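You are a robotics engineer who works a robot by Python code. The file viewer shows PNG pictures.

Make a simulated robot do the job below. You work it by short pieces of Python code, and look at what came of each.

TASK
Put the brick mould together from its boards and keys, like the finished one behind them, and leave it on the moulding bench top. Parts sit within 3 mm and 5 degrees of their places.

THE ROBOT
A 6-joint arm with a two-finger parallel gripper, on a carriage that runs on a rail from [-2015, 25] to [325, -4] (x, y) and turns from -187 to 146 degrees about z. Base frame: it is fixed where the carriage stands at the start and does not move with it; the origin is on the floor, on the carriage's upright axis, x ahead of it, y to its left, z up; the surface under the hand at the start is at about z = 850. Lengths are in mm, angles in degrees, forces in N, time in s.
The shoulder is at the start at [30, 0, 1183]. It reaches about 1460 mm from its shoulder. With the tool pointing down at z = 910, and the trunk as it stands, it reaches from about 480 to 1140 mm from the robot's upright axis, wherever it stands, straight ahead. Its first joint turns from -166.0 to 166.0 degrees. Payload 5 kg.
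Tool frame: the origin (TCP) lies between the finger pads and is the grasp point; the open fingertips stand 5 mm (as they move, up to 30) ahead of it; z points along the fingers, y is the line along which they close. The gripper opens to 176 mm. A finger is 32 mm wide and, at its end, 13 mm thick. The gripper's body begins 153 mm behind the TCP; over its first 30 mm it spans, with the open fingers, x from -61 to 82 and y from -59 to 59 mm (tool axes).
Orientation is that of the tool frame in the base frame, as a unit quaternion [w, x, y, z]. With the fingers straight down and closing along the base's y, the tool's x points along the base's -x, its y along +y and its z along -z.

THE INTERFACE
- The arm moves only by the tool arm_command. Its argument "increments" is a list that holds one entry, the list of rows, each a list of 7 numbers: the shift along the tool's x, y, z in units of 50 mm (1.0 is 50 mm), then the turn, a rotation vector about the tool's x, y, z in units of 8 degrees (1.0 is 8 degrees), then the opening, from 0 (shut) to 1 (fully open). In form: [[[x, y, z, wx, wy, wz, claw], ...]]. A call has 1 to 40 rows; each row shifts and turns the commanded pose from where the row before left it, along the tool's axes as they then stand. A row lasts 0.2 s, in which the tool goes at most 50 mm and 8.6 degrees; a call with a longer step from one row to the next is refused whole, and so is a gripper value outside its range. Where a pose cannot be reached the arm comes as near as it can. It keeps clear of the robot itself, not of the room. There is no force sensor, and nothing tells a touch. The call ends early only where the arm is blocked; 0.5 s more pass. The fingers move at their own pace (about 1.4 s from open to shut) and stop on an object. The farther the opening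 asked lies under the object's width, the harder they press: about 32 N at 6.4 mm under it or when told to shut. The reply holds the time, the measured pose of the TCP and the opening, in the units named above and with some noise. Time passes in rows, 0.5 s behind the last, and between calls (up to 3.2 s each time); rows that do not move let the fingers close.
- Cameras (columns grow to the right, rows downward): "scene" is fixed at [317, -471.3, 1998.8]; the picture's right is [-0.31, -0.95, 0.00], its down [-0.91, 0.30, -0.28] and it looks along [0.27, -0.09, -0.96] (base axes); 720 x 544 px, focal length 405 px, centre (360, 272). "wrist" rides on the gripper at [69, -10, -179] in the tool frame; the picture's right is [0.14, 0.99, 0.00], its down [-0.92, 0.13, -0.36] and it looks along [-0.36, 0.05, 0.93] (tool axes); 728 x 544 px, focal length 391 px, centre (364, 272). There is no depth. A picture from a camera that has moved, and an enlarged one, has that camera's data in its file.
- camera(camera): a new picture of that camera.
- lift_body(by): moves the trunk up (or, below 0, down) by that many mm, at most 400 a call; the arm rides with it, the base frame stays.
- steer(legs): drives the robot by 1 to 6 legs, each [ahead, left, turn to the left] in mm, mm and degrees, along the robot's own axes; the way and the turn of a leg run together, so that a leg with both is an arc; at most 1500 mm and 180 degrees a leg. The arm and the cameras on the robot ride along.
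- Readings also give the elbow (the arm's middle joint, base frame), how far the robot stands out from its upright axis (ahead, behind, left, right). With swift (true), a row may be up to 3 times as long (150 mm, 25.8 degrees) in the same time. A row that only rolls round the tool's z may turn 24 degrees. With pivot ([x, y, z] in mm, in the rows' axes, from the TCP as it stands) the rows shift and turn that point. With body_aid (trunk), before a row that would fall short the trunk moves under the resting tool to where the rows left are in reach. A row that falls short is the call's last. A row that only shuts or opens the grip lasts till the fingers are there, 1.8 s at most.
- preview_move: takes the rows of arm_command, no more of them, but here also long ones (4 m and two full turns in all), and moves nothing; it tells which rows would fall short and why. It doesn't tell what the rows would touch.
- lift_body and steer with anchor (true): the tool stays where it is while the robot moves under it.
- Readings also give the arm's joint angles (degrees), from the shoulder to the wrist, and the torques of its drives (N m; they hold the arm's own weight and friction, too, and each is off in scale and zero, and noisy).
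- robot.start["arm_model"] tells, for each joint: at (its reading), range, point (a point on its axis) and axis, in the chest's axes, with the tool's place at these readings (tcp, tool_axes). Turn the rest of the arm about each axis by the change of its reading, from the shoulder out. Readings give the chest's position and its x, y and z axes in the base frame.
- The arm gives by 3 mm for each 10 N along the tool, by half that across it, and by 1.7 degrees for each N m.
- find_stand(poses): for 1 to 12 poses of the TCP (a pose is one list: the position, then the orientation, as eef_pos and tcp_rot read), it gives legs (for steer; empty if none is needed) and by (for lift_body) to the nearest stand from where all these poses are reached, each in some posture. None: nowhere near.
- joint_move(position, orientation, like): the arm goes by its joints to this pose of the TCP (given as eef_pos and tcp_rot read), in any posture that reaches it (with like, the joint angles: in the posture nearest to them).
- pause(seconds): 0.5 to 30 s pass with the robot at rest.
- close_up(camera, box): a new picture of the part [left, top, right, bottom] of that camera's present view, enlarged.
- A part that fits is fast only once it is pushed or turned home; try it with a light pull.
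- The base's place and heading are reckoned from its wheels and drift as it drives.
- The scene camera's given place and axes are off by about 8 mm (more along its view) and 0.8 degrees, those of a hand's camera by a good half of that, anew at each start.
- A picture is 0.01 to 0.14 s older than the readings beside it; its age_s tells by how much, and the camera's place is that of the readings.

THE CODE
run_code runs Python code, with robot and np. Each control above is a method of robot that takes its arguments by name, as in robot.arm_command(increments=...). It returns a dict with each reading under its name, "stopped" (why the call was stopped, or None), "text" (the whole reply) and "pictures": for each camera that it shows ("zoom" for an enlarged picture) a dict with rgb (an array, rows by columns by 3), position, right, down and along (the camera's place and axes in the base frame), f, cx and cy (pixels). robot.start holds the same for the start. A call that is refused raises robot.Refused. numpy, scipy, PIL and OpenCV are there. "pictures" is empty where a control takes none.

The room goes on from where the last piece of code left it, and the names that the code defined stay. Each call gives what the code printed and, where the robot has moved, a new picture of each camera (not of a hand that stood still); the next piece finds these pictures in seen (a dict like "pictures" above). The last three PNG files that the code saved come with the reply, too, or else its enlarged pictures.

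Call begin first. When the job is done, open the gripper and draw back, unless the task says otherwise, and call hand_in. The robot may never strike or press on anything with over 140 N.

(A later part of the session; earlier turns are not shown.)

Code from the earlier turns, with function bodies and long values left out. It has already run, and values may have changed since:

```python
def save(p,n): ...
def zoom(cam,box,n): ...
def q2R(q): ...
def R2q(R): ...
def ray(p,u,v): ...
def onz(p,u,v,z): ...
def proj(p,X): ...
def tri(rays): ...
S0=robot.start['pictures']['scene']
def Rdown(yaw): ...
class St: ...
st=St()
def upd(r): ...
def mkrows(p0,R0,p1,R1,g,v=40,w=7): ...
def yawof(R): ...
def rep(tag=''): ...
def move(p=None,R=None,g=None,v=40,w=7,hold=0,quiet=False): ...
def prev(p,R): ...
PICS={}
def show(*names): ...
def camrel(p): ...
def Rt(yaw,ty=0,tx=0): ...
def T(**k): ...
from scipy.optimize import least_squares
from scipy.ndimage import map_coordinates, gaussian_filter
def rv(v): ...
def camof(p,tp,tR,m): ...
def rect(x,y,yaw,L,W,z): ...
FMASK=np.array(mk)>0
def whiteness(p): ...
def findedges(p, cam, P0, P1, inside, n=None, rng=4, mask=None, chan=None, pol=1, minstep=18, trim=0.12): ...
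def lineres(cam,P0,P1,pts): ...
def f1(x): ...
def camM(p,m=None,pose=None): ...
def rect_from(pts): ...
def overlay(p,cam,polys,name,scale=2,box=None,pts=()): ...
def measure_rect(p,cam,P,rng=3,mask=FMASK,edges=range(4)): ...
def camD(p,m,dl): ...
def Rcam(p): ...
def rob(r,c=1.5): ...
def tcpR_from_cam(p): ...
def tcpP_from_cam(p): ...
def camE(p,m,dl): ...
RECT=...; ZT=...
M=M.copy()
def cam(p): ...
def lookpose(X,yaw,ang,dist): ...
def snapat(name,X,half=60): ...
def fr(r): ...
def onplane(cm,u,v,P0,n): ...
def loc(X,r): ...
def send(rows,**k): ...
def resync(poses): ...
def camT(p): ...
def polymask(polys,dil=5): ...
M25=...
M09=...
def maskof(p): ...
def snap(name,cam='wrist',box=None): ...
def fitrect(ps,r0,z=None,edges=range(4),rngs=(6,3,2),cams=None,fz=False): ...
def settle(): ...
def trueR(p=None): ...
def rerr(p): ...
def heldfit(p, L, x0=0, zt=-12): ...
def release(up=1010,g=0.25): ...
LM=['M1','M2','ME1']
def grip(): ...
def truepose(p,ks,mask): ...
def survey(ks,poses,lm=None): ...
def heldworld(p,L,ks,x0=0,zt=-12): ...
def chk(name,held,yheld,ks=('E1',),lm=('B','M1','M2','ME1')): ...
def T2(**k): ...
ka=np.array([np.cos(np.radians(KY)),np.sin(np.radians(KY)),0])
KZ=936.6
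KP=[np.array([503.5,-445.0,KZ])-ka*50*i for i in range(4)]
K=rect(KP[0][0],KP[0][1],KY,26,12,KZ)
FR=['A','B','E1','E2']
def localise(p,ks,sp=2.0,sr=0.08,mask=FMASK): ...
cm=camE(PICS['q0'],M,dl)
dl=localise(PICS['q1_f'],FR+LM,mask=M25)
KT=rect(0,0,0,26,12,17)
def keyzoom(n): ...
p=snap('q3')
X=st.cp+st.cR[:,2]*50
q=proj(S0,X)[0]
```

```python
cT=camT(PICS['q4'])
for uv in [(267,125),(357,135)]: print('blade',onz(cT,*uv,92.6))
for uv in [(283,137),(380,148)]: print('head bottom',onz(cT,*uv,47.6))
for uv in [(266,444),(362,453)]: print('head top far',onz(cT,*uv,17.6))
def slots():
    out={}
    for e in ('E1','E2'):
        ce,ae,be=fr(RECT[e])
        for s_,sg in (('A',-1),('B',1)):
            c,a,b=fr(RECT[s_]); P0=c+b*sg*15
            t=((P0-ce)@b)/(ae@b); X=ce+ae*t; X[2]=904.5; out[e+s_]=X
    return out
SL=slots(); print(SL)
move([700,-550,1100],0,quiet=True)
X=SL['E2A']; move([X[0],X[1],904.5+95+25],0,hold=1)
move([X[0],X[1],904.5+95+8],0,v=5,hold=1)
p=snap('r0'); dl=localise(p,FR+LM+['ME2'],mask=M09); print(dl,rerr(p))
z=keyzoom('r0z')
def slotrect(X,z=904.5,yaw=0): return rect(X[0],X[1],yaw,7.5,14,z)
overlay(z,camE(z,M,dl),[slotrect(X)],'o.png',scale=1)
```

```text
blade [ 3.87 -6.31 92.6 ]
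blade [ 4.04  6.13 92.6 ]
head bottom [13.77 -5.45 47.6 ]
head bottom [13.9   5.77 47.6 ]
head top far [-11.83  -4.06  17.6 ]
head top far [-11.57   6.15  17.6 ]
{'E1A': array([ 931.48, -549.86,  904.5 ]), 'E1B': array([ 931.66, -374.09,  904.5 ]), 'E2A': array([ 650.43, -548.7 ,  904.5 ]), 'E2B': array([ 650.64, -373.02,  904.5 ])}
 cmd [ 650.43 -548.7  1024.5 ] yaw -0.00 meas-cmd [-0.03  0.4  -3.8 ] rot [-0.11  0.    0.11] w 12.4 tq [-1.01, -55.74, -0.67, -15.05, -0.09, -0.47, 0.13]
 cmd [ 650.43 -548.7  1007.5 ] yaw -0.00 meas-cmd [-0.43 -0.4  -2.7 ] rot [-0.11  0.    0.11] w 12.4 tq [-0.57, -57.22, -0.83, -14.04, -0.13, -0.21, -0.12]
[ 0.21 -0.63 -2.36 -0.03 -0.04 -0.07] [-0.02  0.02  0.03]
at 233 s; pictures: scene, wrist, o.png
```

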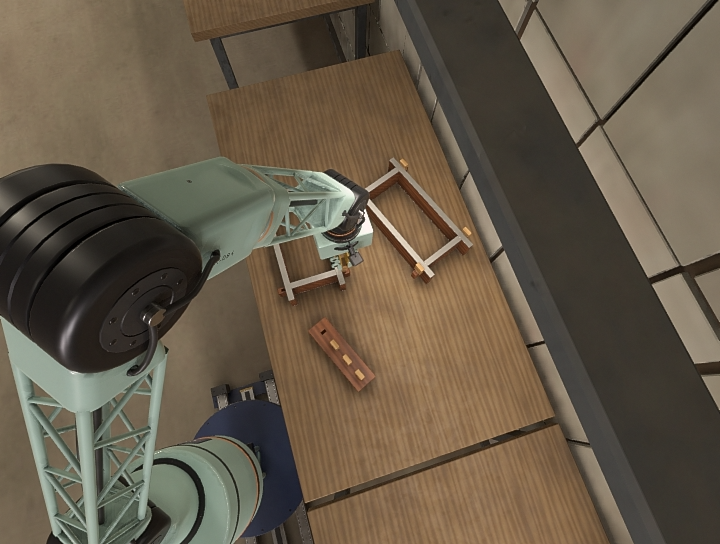

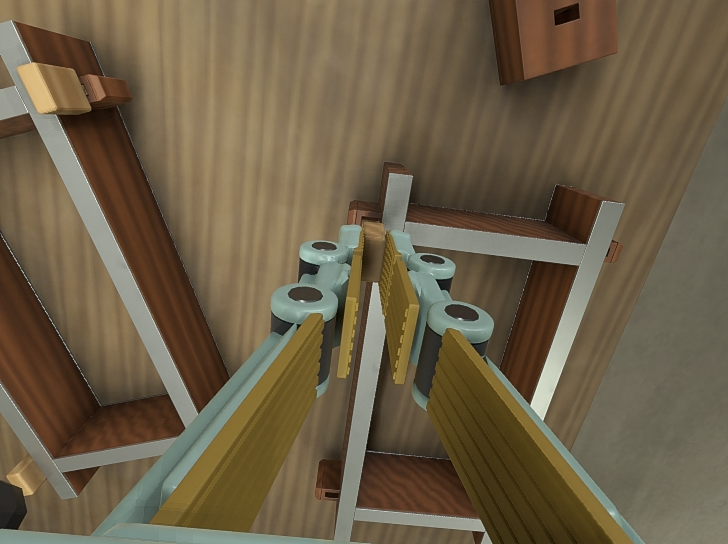

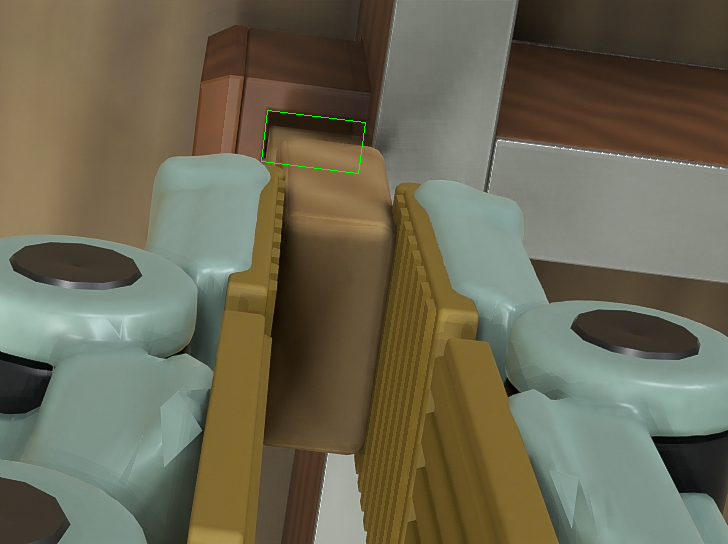

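```python
ALL=FR+LM+['ME2']
def keychk(n,X,tip):
    p=snap(n); dl=localise(p,ALL,mask=M09); tp=p['cp']+dl[:3]; tR=rv(dl[3:])@tcpR_from_cam(p)
    Tw=tp+tR@tip; print(n,'tip-slot',Tw-X,'dl',dl[:3],'rerr',rerr(p),'w',st.w,'tq',st.r['joint torques'])
    z=keyzoom(n+'z'); overlay(z,camE(z,M,dl),[slotrect(X)],n+'.png',scale=1); return Tw-X
TIP=np.array([0.95,-0.1,94.6])
move(st.cp+[0.7,0.5,-4],v=2,hold=1,quiet=True); e=keychk('r1',X,TIP)
if np.abs(e[:2]).max()>0.5:
    move(st.cp-[e[0],e[1],0],v=2,hold=1,quiet=True); e=keychk('r1',X,TIP)
assert np.abs(e[:2]).max()<1
move(st.cp+[0,0,-9],v=1.5,hold=1,quiet=True); e=keychk('r2',X,TIP)
```

```text
r1 tip-slot [0.44 0.03 2.06] dl [ 0.7  -0.37 -2.34] rerr [-0.05  0.04 -0.08] w 12.4 tq [-0.76, -56.77, 1.16, -15.16, -0.18, -0.44, 0.12]
r2 tip-slot [ 0.44  0.17 -6.86] dl [ 0.76 -0.02 -2.26] rerr [-0.11  0.12 -0.04] w 12.4 tq [-2.09, -57.0, -0.94, -13.99, 0.11, -0.4, -0.17]
at 235 s; pictures: scene, wrist, r1.png, r2.png
```

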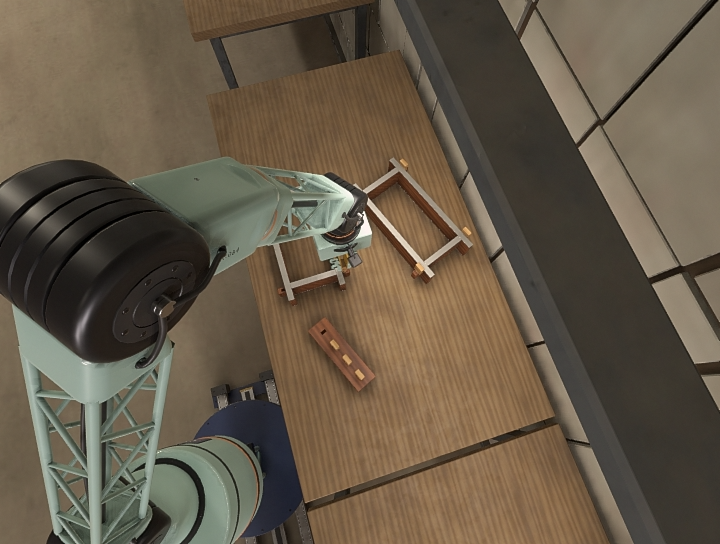

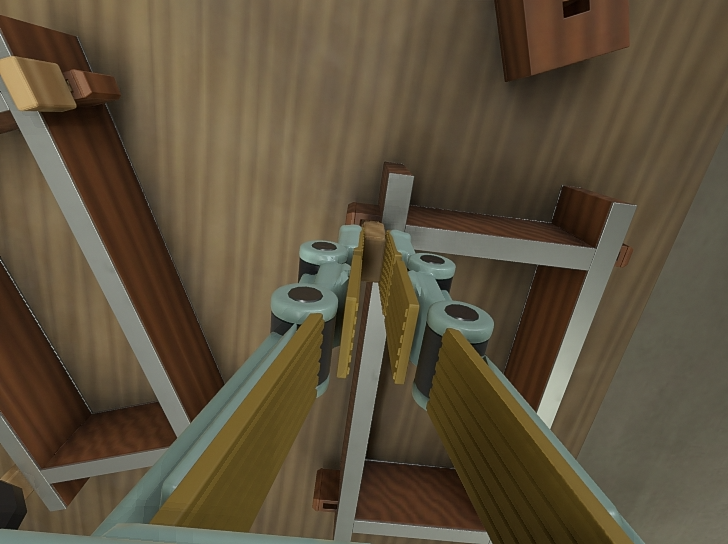

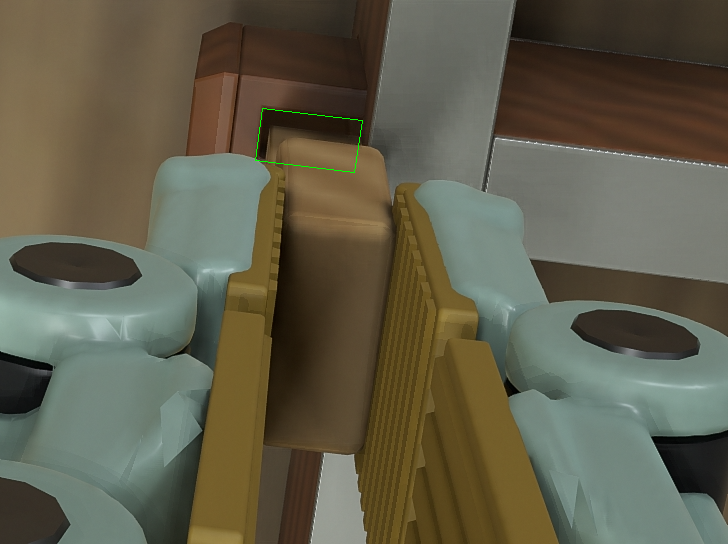

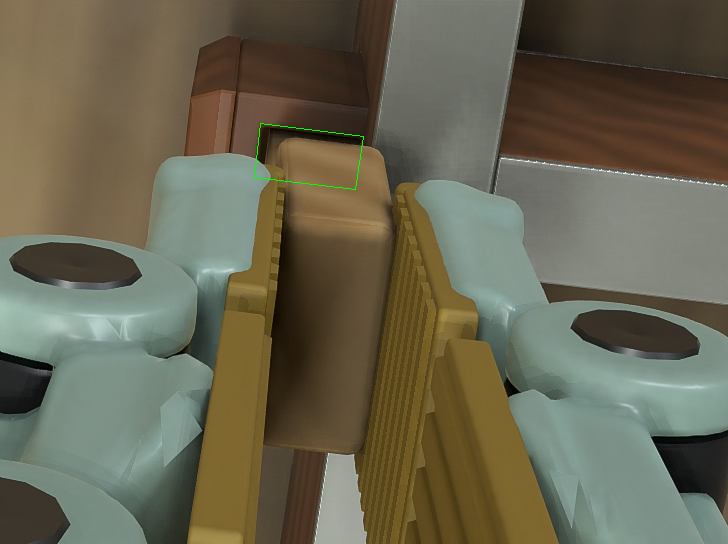

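```python
move(st.cp+[-0.3,-0.4,-18],v=2.5,hold=1,quiet=True); e=keychk('r3',X,TIP)
assert np.abs(e[:2]).max()<1 and e[2]<-23
move(st.cp+[0,0,-10],v=1.5,hold=1,quiet=True); e=keychk('r4',X,TIP)
assert e[2]<-32
move(st.cp+[0,0,-8],v=1.5,hold=1,quiet=True); e=keychk('r5',X,TIP)
```

```text
r3 tip-slot [  0.55   0.22 -23.92] dl [ 1.12  0.34 -1.32] rerr [-0.05  0.02 -0.02] w 12.4 tq [-0.17, -58.61, -1.01, -13.82, 0.16, -0.46, 0.01]
r4 tip-slot [  0.15   0.15 -34.34] dl [ 0.73  0.24 -1.74] rerr [ 0.05  0.06 -0.02] w 12.4 tq [-0.27, -58.88, -0.76, -14.39, -0.18, -0.33, 0.18]
r5 tip-slot [  0.03   0.2  -42.12] dl [ 0.64  0.17 -1.52] rerr [0.04 0.01 0.02] w 12.4 tq [0.14, -59.4, -0.35, -12.59, -0.09, -0.41, 0.04]
at 240 s; pictures: scene, wrist, r3.png, r4.png, r5.png
```

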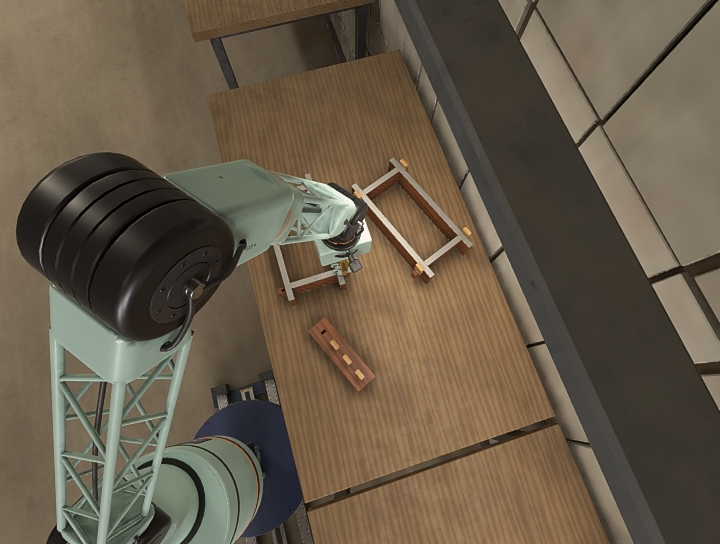

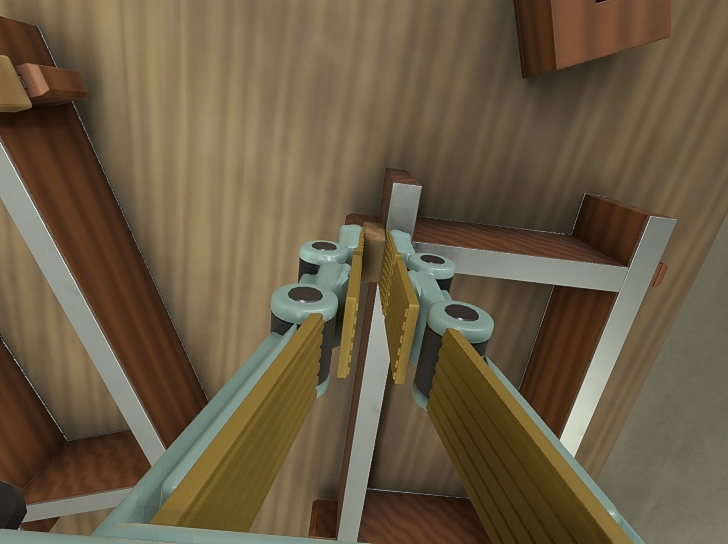

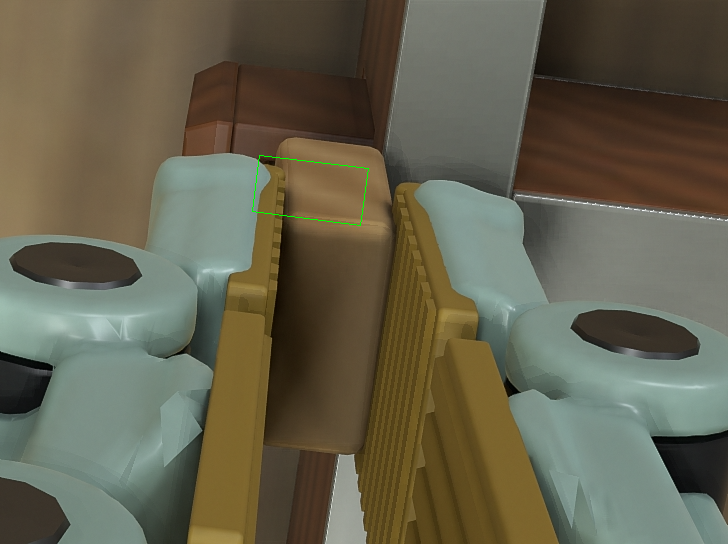

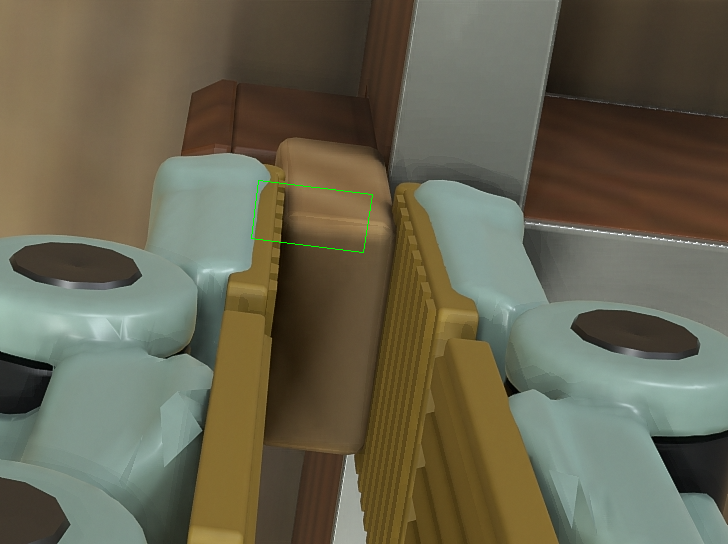

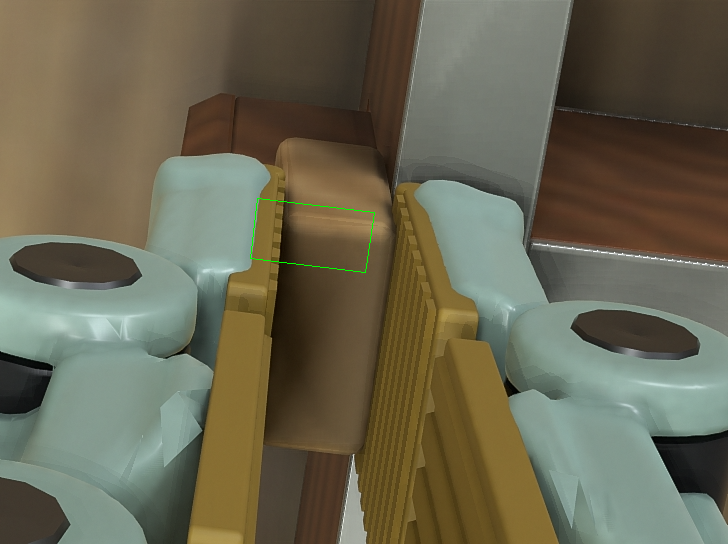

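```python
for i in range(5):
    move(st.cp+[0,0,-1.5],v=0.75,hold=1,quiet=True); print('cmd z',st.cp[2]); e=keychk('r6',X,TIP)
```

```text
cmd z 957.0
r6 tip-slot [ -0.     0.18 -43.31] dl [ 0.59  0.25 -1.21] rerr [-0.09  0.08 -0.06] w 12.4 tq [-0.67, -59.18, -1.08, -11.8, -0.07, -0.6, 0.0]
cmd z 955.5
r6 tip-slot [ -0.03   0.17 -44.53] dl [ 0.56  0.19 -0.93] rerr [0.09 0.14 0.02] w 12.4 tq [-0.24, -56.98, -1.43, -14.3, 0.06, -0.54, -0.09]
cmd z 954.0
r6 tip-slot [ -0.02   0.15 -44.58] dl [0.56 0.18 0.52] rerr [0.08 0.13 0.01] w 12.4 tq [-0.16, -55.92, -0.59, -12.33, -0.11, -0.61, 0.13]
cmd z 952.5
r6 tip-slot [  0.02  -0.08 -44.62] dl [0.58 0.37 1.97] rerr [-0.19  0.16 -0.02] w 12.4 tq [-1.19, -51.45, -1.64, -10.23, -0.05, -0.42, -0.06]
cmd z 951.0
r6 tip-slot [ -0.01  -0.02 -44.7 ] dl [0.71 0.34 3.4 ] rerr [-0.11  0.21 -0.01] w 12.4 tq [-0.75, -47.31, 0.02, -8.85, -0.08, -0.85, 0.19]
at 244 s; pictures: scene, wrist, r6.png
```

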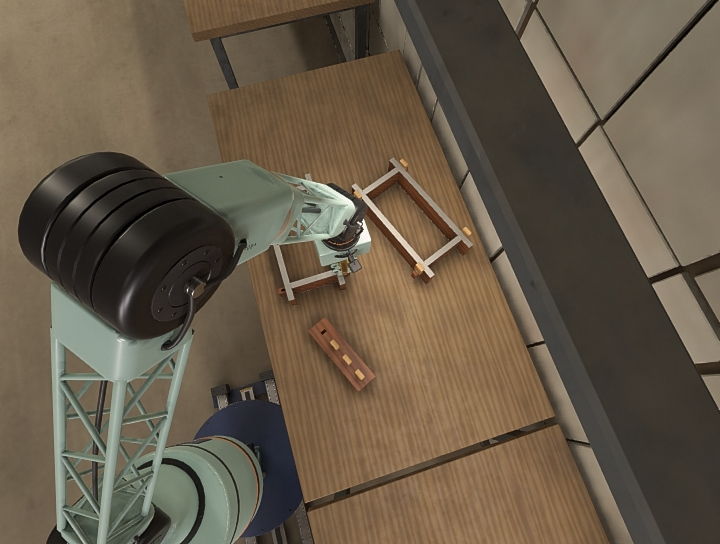

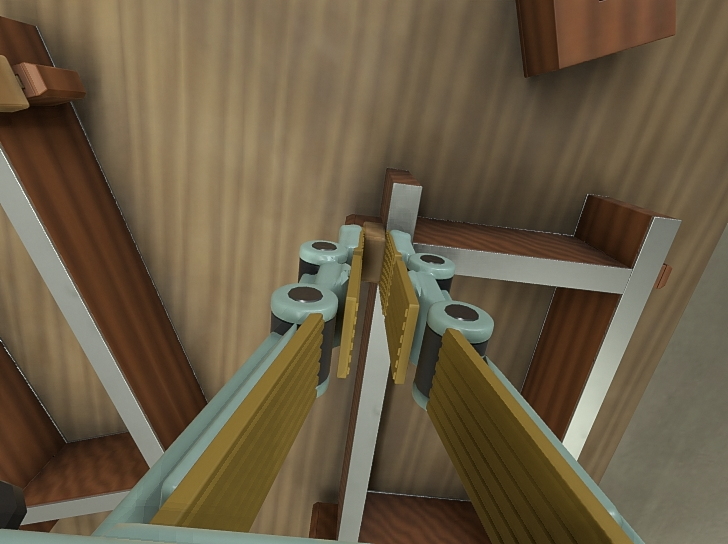

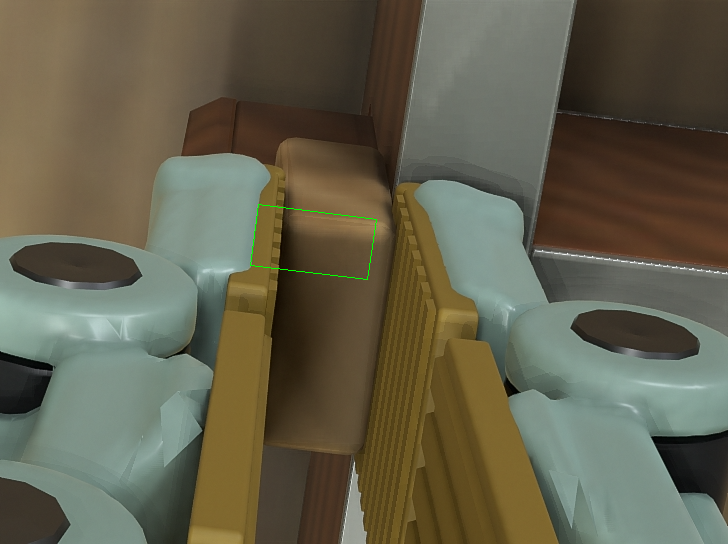

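```python
for i in range(2):
    move(st.cp+[0,0,-1.5],v=0.75,hold=1,quiet=True); print('cmd z',st.cp[2]); e=keychk('r6',X,TIP)
sa=snap('sa','scene',[270,235,370,310])
move([st.cp[0],st.cp[1],956],v=1.5,hold=1,quiet=True); e=keychk('r7',X,TIP)
def keychk2(n):
    p=snap(n); d1=localise(p,FR,mask=M09); d2=localise(p,LM+['ME2'],mask=M09); print(n,'cmd z %.1f'%st.cp[2],'vs frame',d1[:3],'vs fixed',d2[:3],'eef',st.p-st.cp,st.r['joint torques'][1:4:2])
keychk2('r7')
for i in range(3):
    move(st.cp+[0,0,1.5],v=0.75,hold=1,quiet=True); keychk2('r8')
keyzoom('r8z'); sb=snap('sb','scene',[270,235,370,310]); show('r8z','sa','sb')
```

```text
cmd z 949.5
r6 tip-slot [  0.12   0.14 -44.89] dl [0.63 0.22 4.71] rerr [ 0.04  0.02 -0.08] w 12.4 tq [-0.93, -47.03, -0.93, -9.54, -0.11, -1.03, -0.05]
cmd z 948.0
r6 tip-slot [  0.2    0.27 -45.55] dl [0.78 0.15 5.55] rerr [ 0.01  0.03 -0.08] w 12.4 tq [-1.89, -43.71, -1.25, -9.06, -0.28, -1.15, 0.06]
r7 tip-slot [ -0.07  -0.1  -44.57] dl [ 0.42  0.04 -1.47] rerr [ 0.01 -0.01 -0.09] w 12.4 tq [-1.15, -57.08, -0.78, -13.36, -0.2, -0.22, 0.05]
r7 cmd z 956.0 vs frame [ 0.48  0.04 -1.86] vs fixed [ 0.93  0.   -1.32] eef [-1.03 -0.2  -2.1 ] [-57.08, -13.36]
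r8 cmd z 957.5 vs frame [ 0.5   0.4  -1.79] vs fixed [ 1.3   0.48 -2.03] eef [ 0.07  0.5  -2.2 ] [-58.23, -13.17]
r8 cmd z 959.0 vs frame [ 0.6   0.2  -2.64] vs fixed [ 0.76  0.43 -1.95] eef [ 0.37 -0.5  -1.5 ] [-58.19, -12.82]
r8 cmd z 960.5 vs frame [ 0.54  0.14 -2.77] vs fixed [ 0.74  0.58 -2.19] eef [ 0.57  0.2  -0.9 ] [-58.97, -12.31]
at 249 s; pictures: scene, wrist, r8z.png, sa.png, sb.png
```

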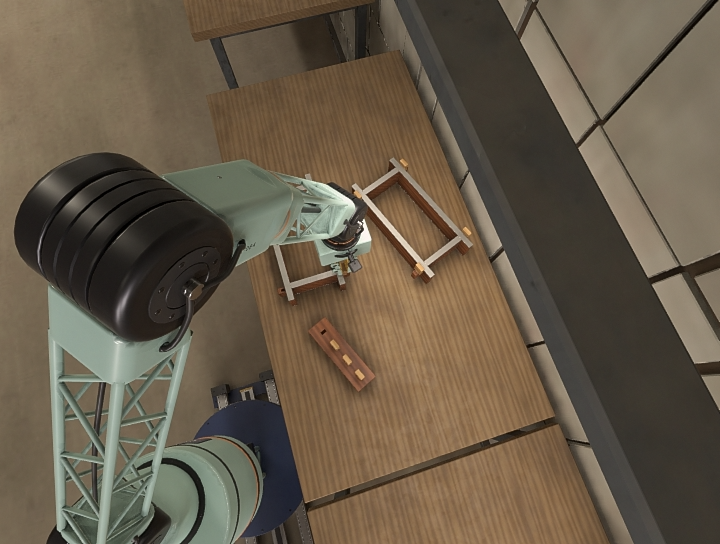

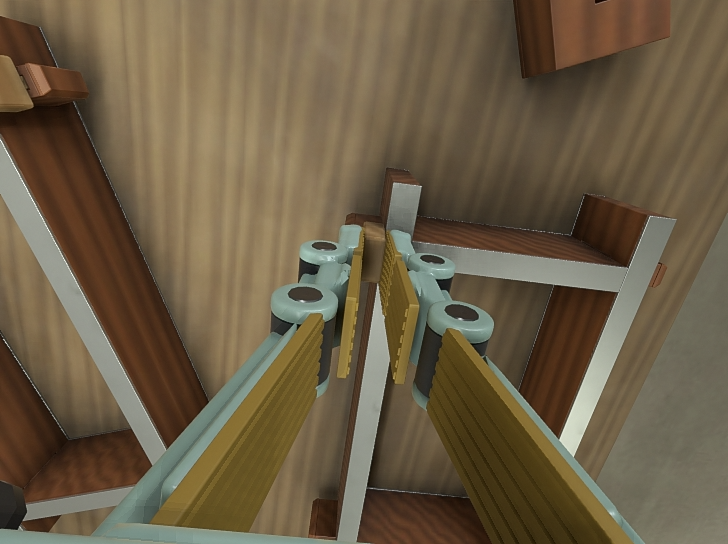

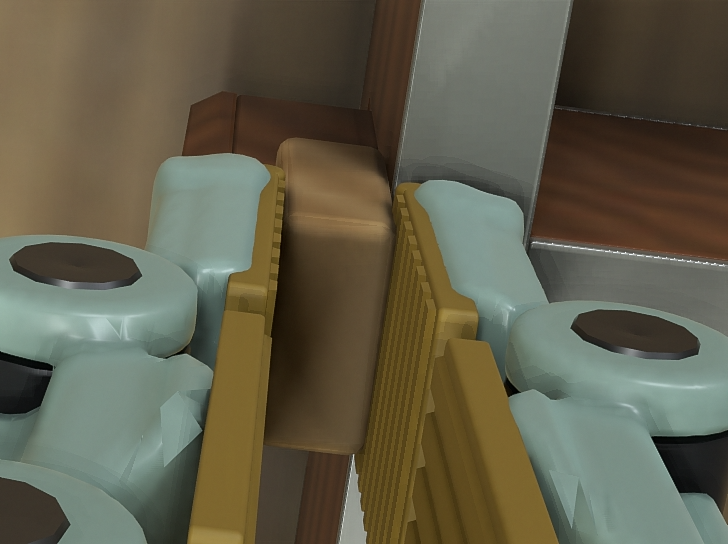

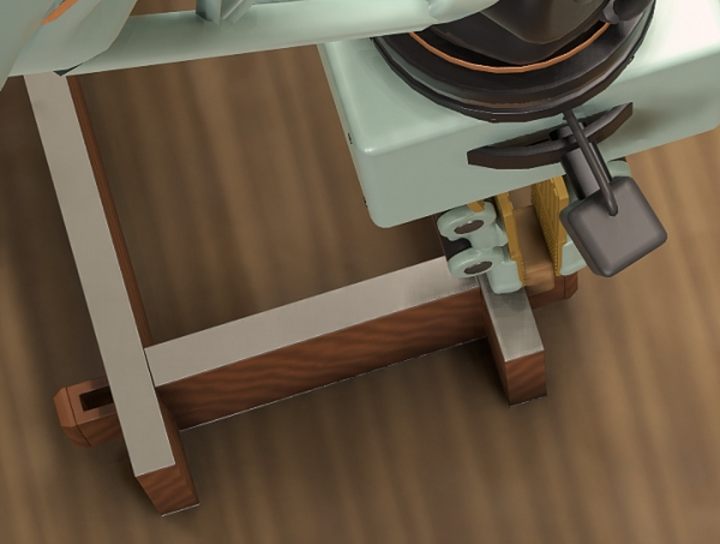

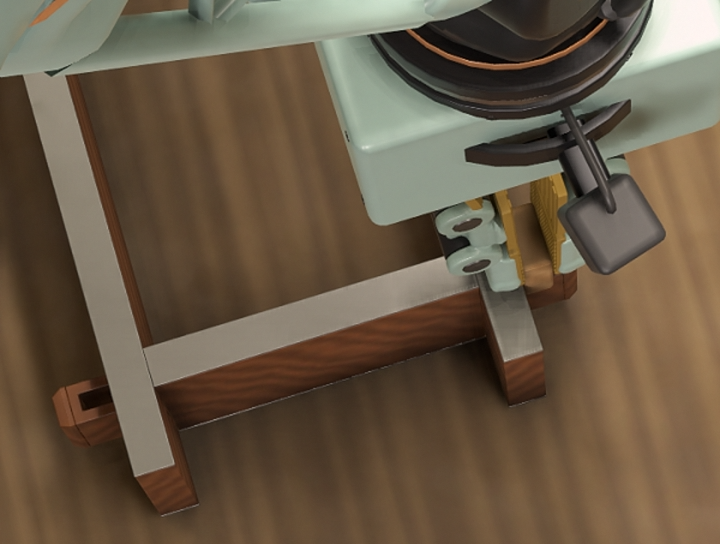

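```python
move([st.cp[0],st.cp[1],952],v=1,hold=1,quiet=True); e=keychk('r6',X,TIP)
move([st.cp[0],st.cp[1],955],v=1,hold=1,quiet=True)
move(g=0.06,hold=1,quiet=True); move(g=0.11,hold=1,quiet=True); move(g=0.25,quiet=True)
move([st.cp[0],st.cp[1],1050],v=20,quiet=True)
X1=SL['E2A']+[0,0,10]
# view from the -x end, oblique
for yaw,ang in [(0,50),(20,50),(-20,50),(90,50),(60,50)]:
    P,R=lookpose(X1,yaw,ang,360); print(yaw,P,prev(P,R))
```

```text
r6 tip-slot [  0.02  -0.12 -44.79] dl [0.59 0.04 2.31] rerr [-0.09  0.06 -0.02] w 12.4 tq [-0.16, -52.34, -0.25, -11.28, -0.07, -0.84, -0.09]
0 [ 523.67 -554.02 1022.51] every row is in reach
20 [ 533.13 -597.06 1022.51] every row is in reach
-20 [ 529.49 -510.35 1022.51] every row is in reach
90 [ 655.76 -675.47 1022.51] every row is in reach
60 [ 591.66 -661.14 1022.51] every row is in reach
at 256 s; pictures: scene, wrist, r6.png
```

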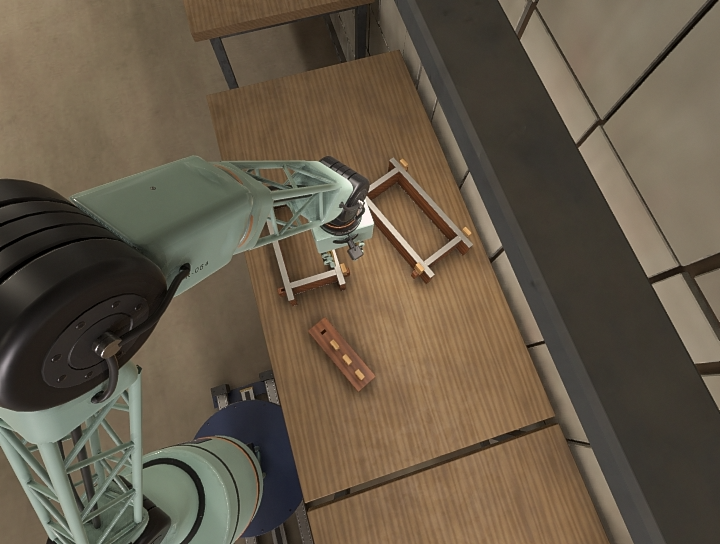

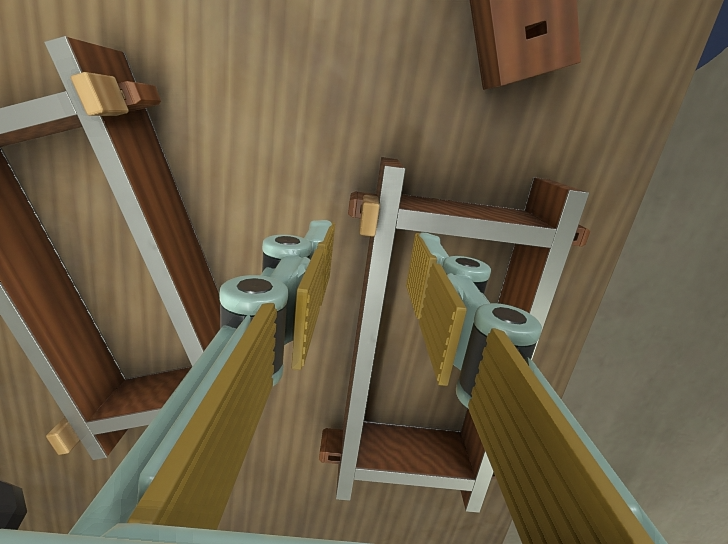

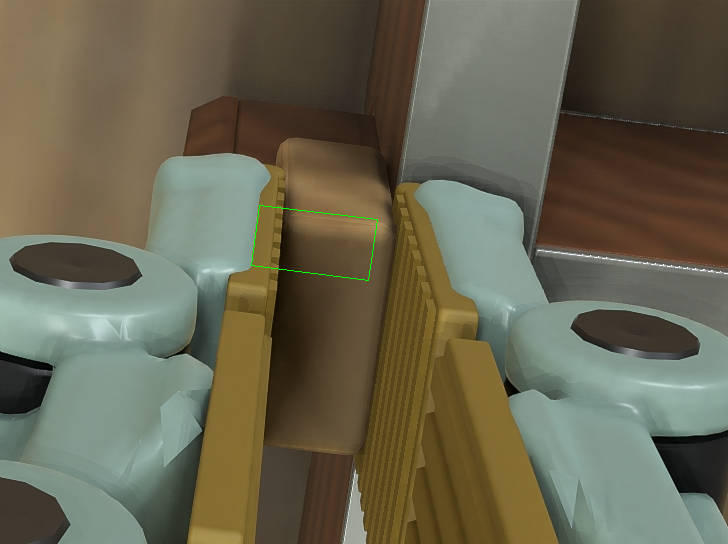

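```python
def keychan(p):
    im=p['rgb'].astype(float); return gaussian_filter(200*im[...,1]/(im[...,0]+5),1.0)
def headfit(p,zt):
    cT=camT(p); ch=keychan(p); x=np.zeros(2)
    for rng in (40,10):
        P=rect(x[0],x[1],0,26,12,zt+1.0); c=P.mean(0)
        pe=findedges(p,cT,P[3],P[0],c,n=7,rng=rng,chan=ch,minstep=8,trim=0.3); ps=findedges(p,cT,P[2],P[3],c,n=12,rng=rng,chan=ch,minstep=8,trim=0.2)
        xe=np.median([onz(cT,*q,zt+1.0)[0] for q in pe]); ye=np.median([onz(cT,*q,zt+1.5)[1] for q in ps])
        x=np.array([xe+12.7,ye-6])
    overlay(p,cT,[rect(x[0],x[1],0,26,12,zt)],'o.png',scale=1,pts=pe+ps); print('  head',x,len(pe),len(ps)); return x
def truez(p): return (st.p[2]+tcpP_from_cam(p)[2]-0.4)/2
print(headfit(PICS['q1'],16.6))
def overkey(i,yaw):
    K=KP[i]+ka*1.6
    move([K[0],K[1],1010],yaw,g=0.25,quiet=True); move([K[0],K[1],KZ+19],v=10,hold=1)
    p=snap(f'kk{i}',box=[330,205,420,295]); zt=truez(p)-KZ; print('  zt',zt); return headfit(p,zt),zt
move([560,-500,1050],-70,quiet=True); move([480,-470,1040],-157.3,quiet=True)
hx,zt=overkey(1,-157.3)
```

```text
head [0.27 1.14] 7 11
[0.27 1.14]
 cmd [ 458.85 -463.68  955.6 ] yaw -157.30 meas-cmd [ 0.85  0.38 -0.8 ] rot [ 0.02 -0.11  0.03] w 44.1 tq [-1.16, -44.84, -0.34, -8.22, -0.17, -0.39, 0.06]
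  zt 18.47140486683952
numpy/_core/fromnumeric.py:3860: RuntimeWarning: Mean of empty slice.
  return _methods._mean(a, axis=axis, dtype=dtype,
numpy/_core/_methods.py:144: RuntimeWarning: invalid value encountered in scalar divide
  ret = ret.dtype.type(ret / rcount)
  head [nan nan] 0 0
at 264 s; pictures: scene, wrist, o.png
```

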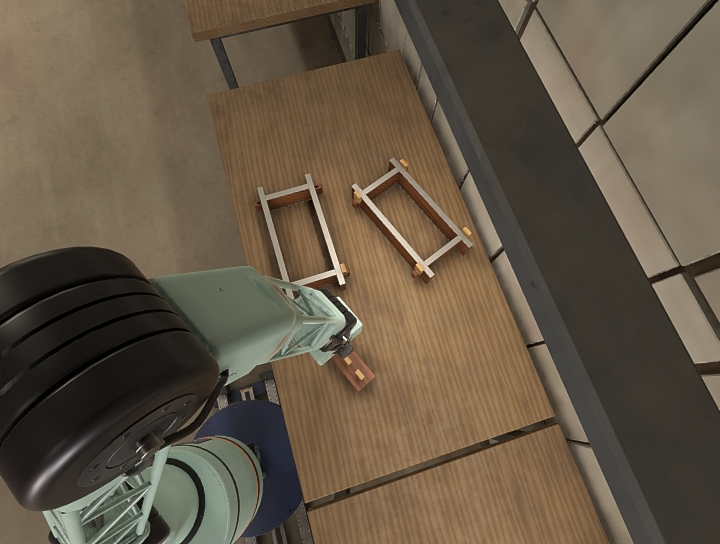

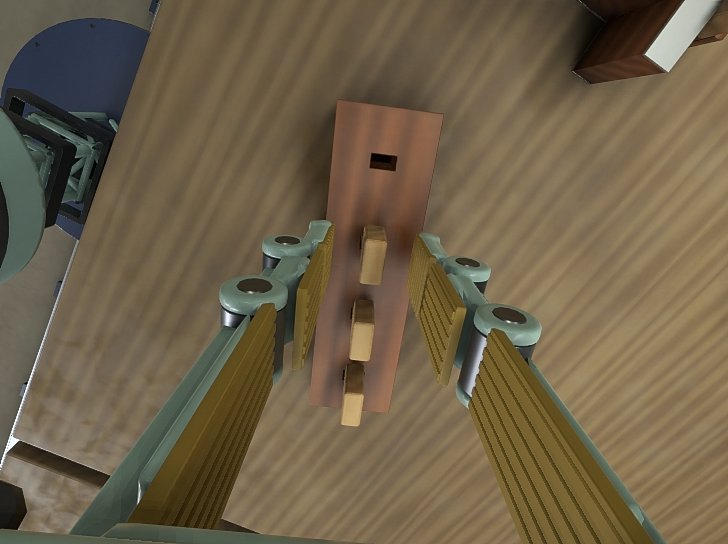

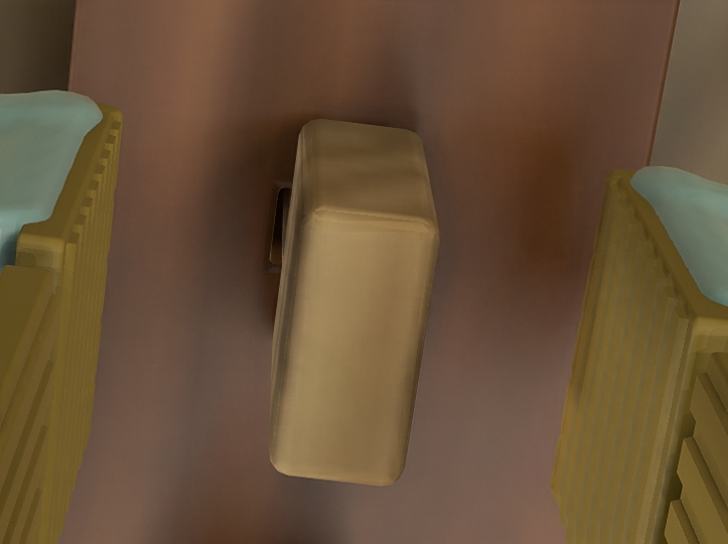

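```python
def keychan(p):
    im=p['rgb'].astype(float); return gaussian_filter(2*im[...,1]-im[...,2]-0.5*im[...,0],1.0)
print(headfit(PICS['q1'],16.6)); hx=headfit(PICS['kk1'],zt)
assert np.abs(hx).max()<4
def takekey(hx,zt):
    move(st.cp+st.cR@np.array([hx[0],hx[1]-0.4,zt-16.8]),g=0.12,v=2,hold=1,quiet=True); move(g=0,hold=2)
    p=keyzoom('kg'); zt=truez(p)-KZ; print('zt',zt)
    move(st.cp+[0,0,10],v=3,quiet=True); move(st.cp+[0,0,45],v=6,quiet=True); move([st.cp[0],st.cp[1],1060],v=20,hold=1)
    snap('kh',box=[345,205,405,250]); show('kh'); return zt
zt=takekey(hx,zt)
```

```text
head [0.3  0.88] 7 12
[0.3  0.88]
  head [-1.56  1.24] 7 12
 cmd [ 457.73 -465.05  953.93] yaw -157.30 meas-cmd [-0.43  0.25 -0.83] rot [ 0.16 -0.2   0.03] w 12.2 tq [-1.45, -46.16, -1.01, -9.35, -0.07, -0.37, 0.02]
zt 15.825716968699794
 cmd [ 457.73 -465.05 1060.  ] yaw -157.30 meas-cmd [ 2.07  0.95 -2.9 ] rot [ 0.13 -0.09  0.03] w 12.2 tq [-0.15, -40.53, -0.8, -12.81, -0.21, -0.52, -0.03]
at 271 s; pictures: scene, wrist, o.png, kh.png
```

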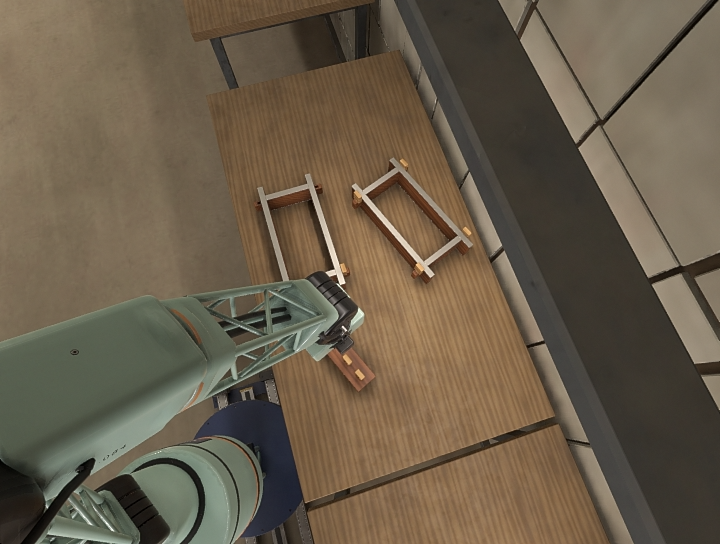

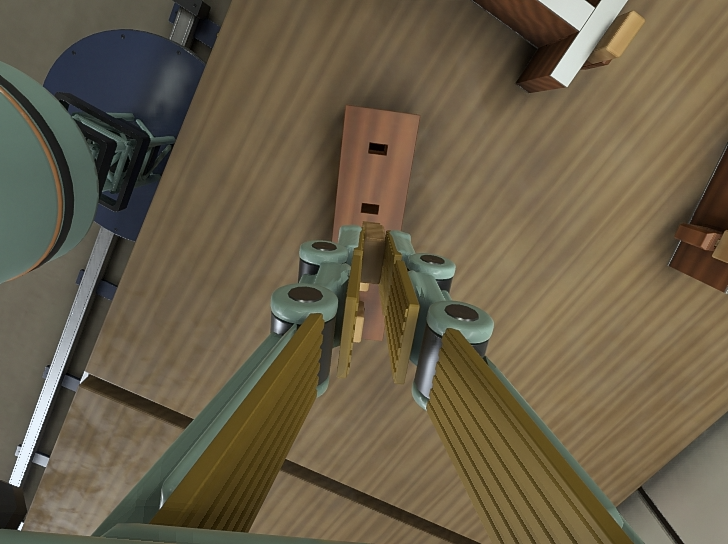

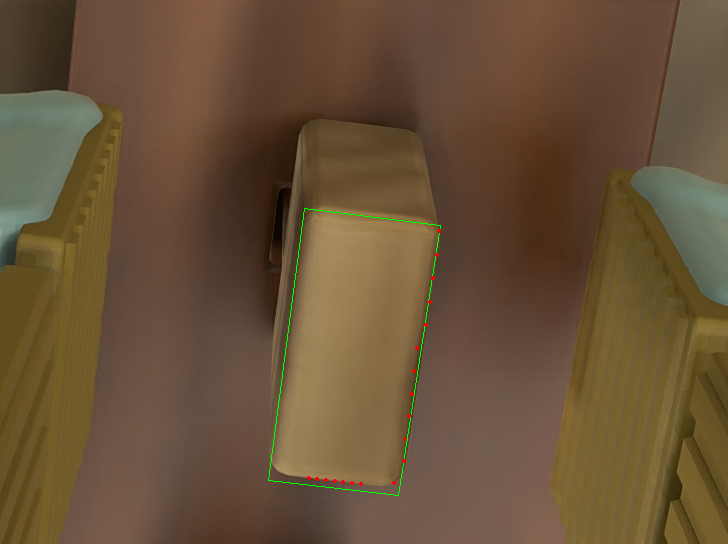

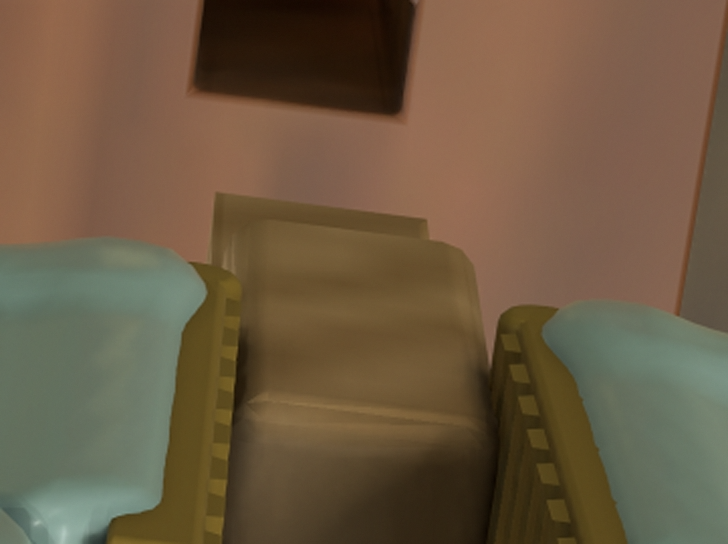

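```python
def tipfrom(u1,u2,zt):
    cT=camT(PICS['kh']); a=onz(cT,*u1,zt+76); b=onz(cT,*u2,zt+76); t=(a+b)/2+[-3,0,2]; print(a,b,t); return t
TIP=tipfrom((216,192),(428,219),16.2)
def refit(p,mask):
    dl=localise(p,ALL,mask=mask); cm=camE(p,M,dl)
    for k in FR:
        r=fitrect([p],RECT[k],cams=[cm],edges=(0,2) if 'E' in k else range(4),rngs=(3,2)); print(k,r[:3]-RECT[k][:3])
def hover(X,yaw):
    R=Rdown(yaw); P=X+[0,0,24]-R@TIP+[0,0,2]
    move([P[0],P[1],1060],yaw,quiet=True); move(P,v=8,hold=1,quiet=True)
X=SL['E1B']
move([700,-450,1060],-175,quiet=True); hover(X,-180); print(st.r['joint angles'])
e=keychk('r0',X,TIP); refit(PICS['r0'],M09)
```

```text
[ 2.85 -5.12 92.2 ] [ 2.81  7.48 92.2 ] [-0.17  1.18 94.2 ]
[27.8, 38.1, 0.0, 98.6, -0.3, 43.2, 152.5]
r0 tip-slot [ 1.51  0.49 23.55] dl [ 1.37  0.53 -2.45] rerr [-0.24 -0.15 -0.02] w 12.2 tq [-1.41, -65.24, -0.13, -17.7, -0.12, -0.42, -0.01]
   fit [ 791.07 -534.36   -0.21  921.81] n {0: 15, 1: 3, 2: 11, 3: 0} rms 0.10
A [-0.17 -0.08  0.03]
   fit [ 791.06 -388.52   -0.26  921.81] n {0: 19, 1: 3, 2: 26, 3: 0} rms 0.11
B [-0.22  0.03 -0.04]
   fit [ 931.57 -461.    -89.96  921.81] n {0: 15, 1: 0, 2: 17, 3: 0} rms 0.06
E1 [ 0.   -0.    0.09]
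   fit [ 650.62 -461.    -89.84  921.81] n {0: 12, 1: 0, 2: 10, 3: 0} rms 0.12
E2 [0.09 0.   0.23]
at 276 s; pictures: scene, wrist, r0.png
```

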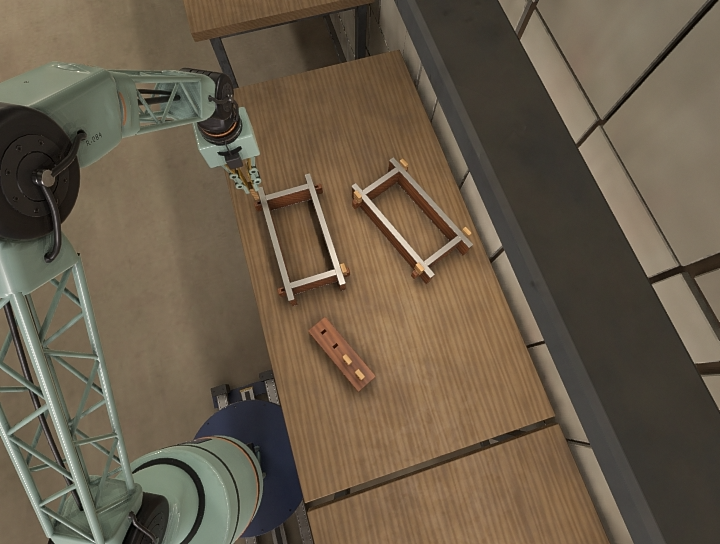

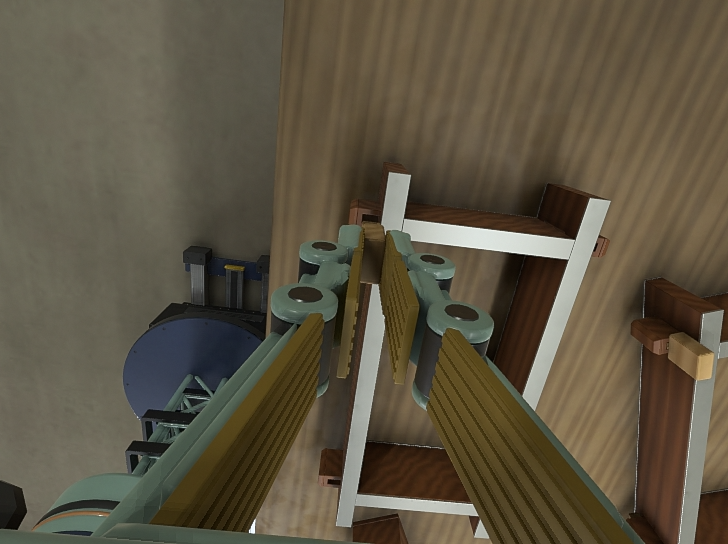

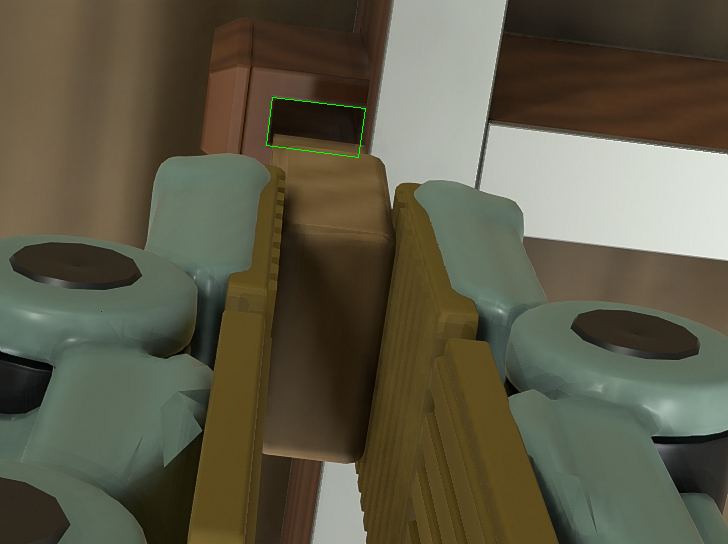

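```python
def insert(X,e,out):
    # out: unit vector pointing away from the side board
    bias=0.15*np.array(out[:2])
    def corr(e,k=0.8): return np.r_[-(e[:2]-bias)*k,0]
    move(st.cp+corr(e)+[0,0,-(e[2]-19.5)],v=2,hold=1,quiet=True); e=keychk('r1',X,TIP)
    move(st.cp+corr(e)+[0,0,-1],v=2,quiet=True)
    move(st.cp+[0,0,-(e[2]-1-3)],v=2.5,hold=1,quiet=True); e=keychk('r1',X,TIP)
    for i in range(3):
        if np.abs(e[:2]-bias).max()<0.5: break
        move(st.cp+corr(e),v=2,hold=1,quiet=True); e=keychk('r1',X,TIP)
    assert np.abs(e[:2]).max()<0.9
    z0=e[2]; move(st.cp+[0,0,-(z0+7)],v=1.5,hold=1,quiet=True); e=keychk('r2',X,TIP)
    assert e[2]<-5.5
    move(st.cp+corr(e,0.5)+[0,0,-18],v=2.5,hold=1,quiet=True); e=keychk('r3',X,TIP)
    assert e[2]<-22.5 and np.abs(e[:2]).max()<1.1
    move(st.cp+corr(e,0.5)+[0,0,-10],v=1.5,hold=1,quiet=True); e=keychk('r3',X,TIP)
    assert e[2]<-32
    move(st.cp+[0,0,-(e[2]+42)],v=1.5,hold=1,quiet=True); e=keychk('r3',X,TIP)
    for i in range(5):
        move(st.cp+[0,0,-1.5],v=0.75,hold=1,quiet=True); e=keychk('r3',X,TIP)
    return e
e=insert(X,e,[0,1,0])
```

```text
r1 tip-slot [ 0.38 -0.3  19.75] dl [ 1.41  0.01 -2.19] rerr [-0.16 -0.16 -0.11] w 12.2 tq [-1.68, -64.46, -0.16, -18.68, -0.08, -0.59, 0.26]
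r1 tip-slot [ 0.56 -0.29  1.6 ] dl [ 2.   -0.34 -3.6 ] rerr [-0.17 -0.13 -0.2 ] w 12.2 tq [-0.63, -67.63, -0.86, -18.23, -0.14, -0.44, -0.16]
r1 tip-slot [ 0.43 -0.23  2.27] dl [ 2.24 -0.61 -2.92] rerr [-0.11 -0.14 -0.14] w 12.2 tq [-0.12, -65.28, -1.18, -17.27, -0.14, -0.43, -0.09]
r2 tip-slot [-0.37  0.21 -7.59] dl [ 1.15 -0.27 -3.51] rerr [ 0.05 -0.32 -0.05] w 12.2 tq [-1.45, -66.28, -1.4, -16.1, 0.25, -0.08, -0.05]
r3 tip-slot [  0.19   0.17 -25.47] dl [ 1.94 -0.9  -3.39] rerr [ 0.36 -0.06 -0.15] w 12.2 tq [-1.29, -67.32, -0.93, -17.15, 0.08, -0.51, 0.04]
r3 tip-slot [  0.07   0.14 -35.96] dl [ 1.63 -0.7  -3.88] rerr [ 0.22 -0.24 -0.11] w 12.2 tq [0.31, -66.7, -0.76, -16.99, -0.19, -0.51, 0.23]
r3 tip-slot [  0.14   0.22 -40.45] dl [ 1.62 -0.74 -2.33] rerr [ 0.31 -0.35 -0.14] w 12.2 tq [-1.17, -66.27, -0.8, -16.05, -0.12, -0.61, 0.03]
r3 tip-slot [  0.04   0.05 -42.57] dl [ 1.55 -0.66 -2.95] rerr [ 0.14 -0.32 -0.17] w 12.2 tq [-0.18, -67.21, -0.02, -15.96, 0.03, -0.36, -0.08]
r3 tip-slot [ -0.62  -0.62 -44.89] dl [ 0.74 -1.34 -3.77] rerr [ 0.16 -0.37 -0.11] w 12.2 tq [-1.52, -67.27, -0.58, -14.93, -0.21, 0.04, 0.23]
r3 tip-slot [ -0.63  -0.59 -45.76] dl [ 0.92 -1.44 -3.14] rerr [ 0.26 -0.26 -0.17] w 12.2 tq [-1.03, -66.23, -0.94, -16.11, -0.21, -0.55, 0.13]
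r3 tip-slot [ -0.65  -0.51 -46.12] dl [ 0.94 -1.41 -1.99] rerr [ 0.29 -0.24 -0.17] w 12.2 tq [-0.76, -64.87, -1.83, -13.64, 0.01, -0.51, -0.15]
r3 tip-slot [ -0.63  -0.54 -46.42] dl [ 0.94 -1.49 -0.8 ] rerr [ 0.31 -0.24 -0.18] w 12.2 tq [-1.05, -61.86, -1.29, -13.98, -0.05, -0.8, 0.28]
at 290 s; pictures: scene, wrist, r1.png, r2.png, r3.png
```

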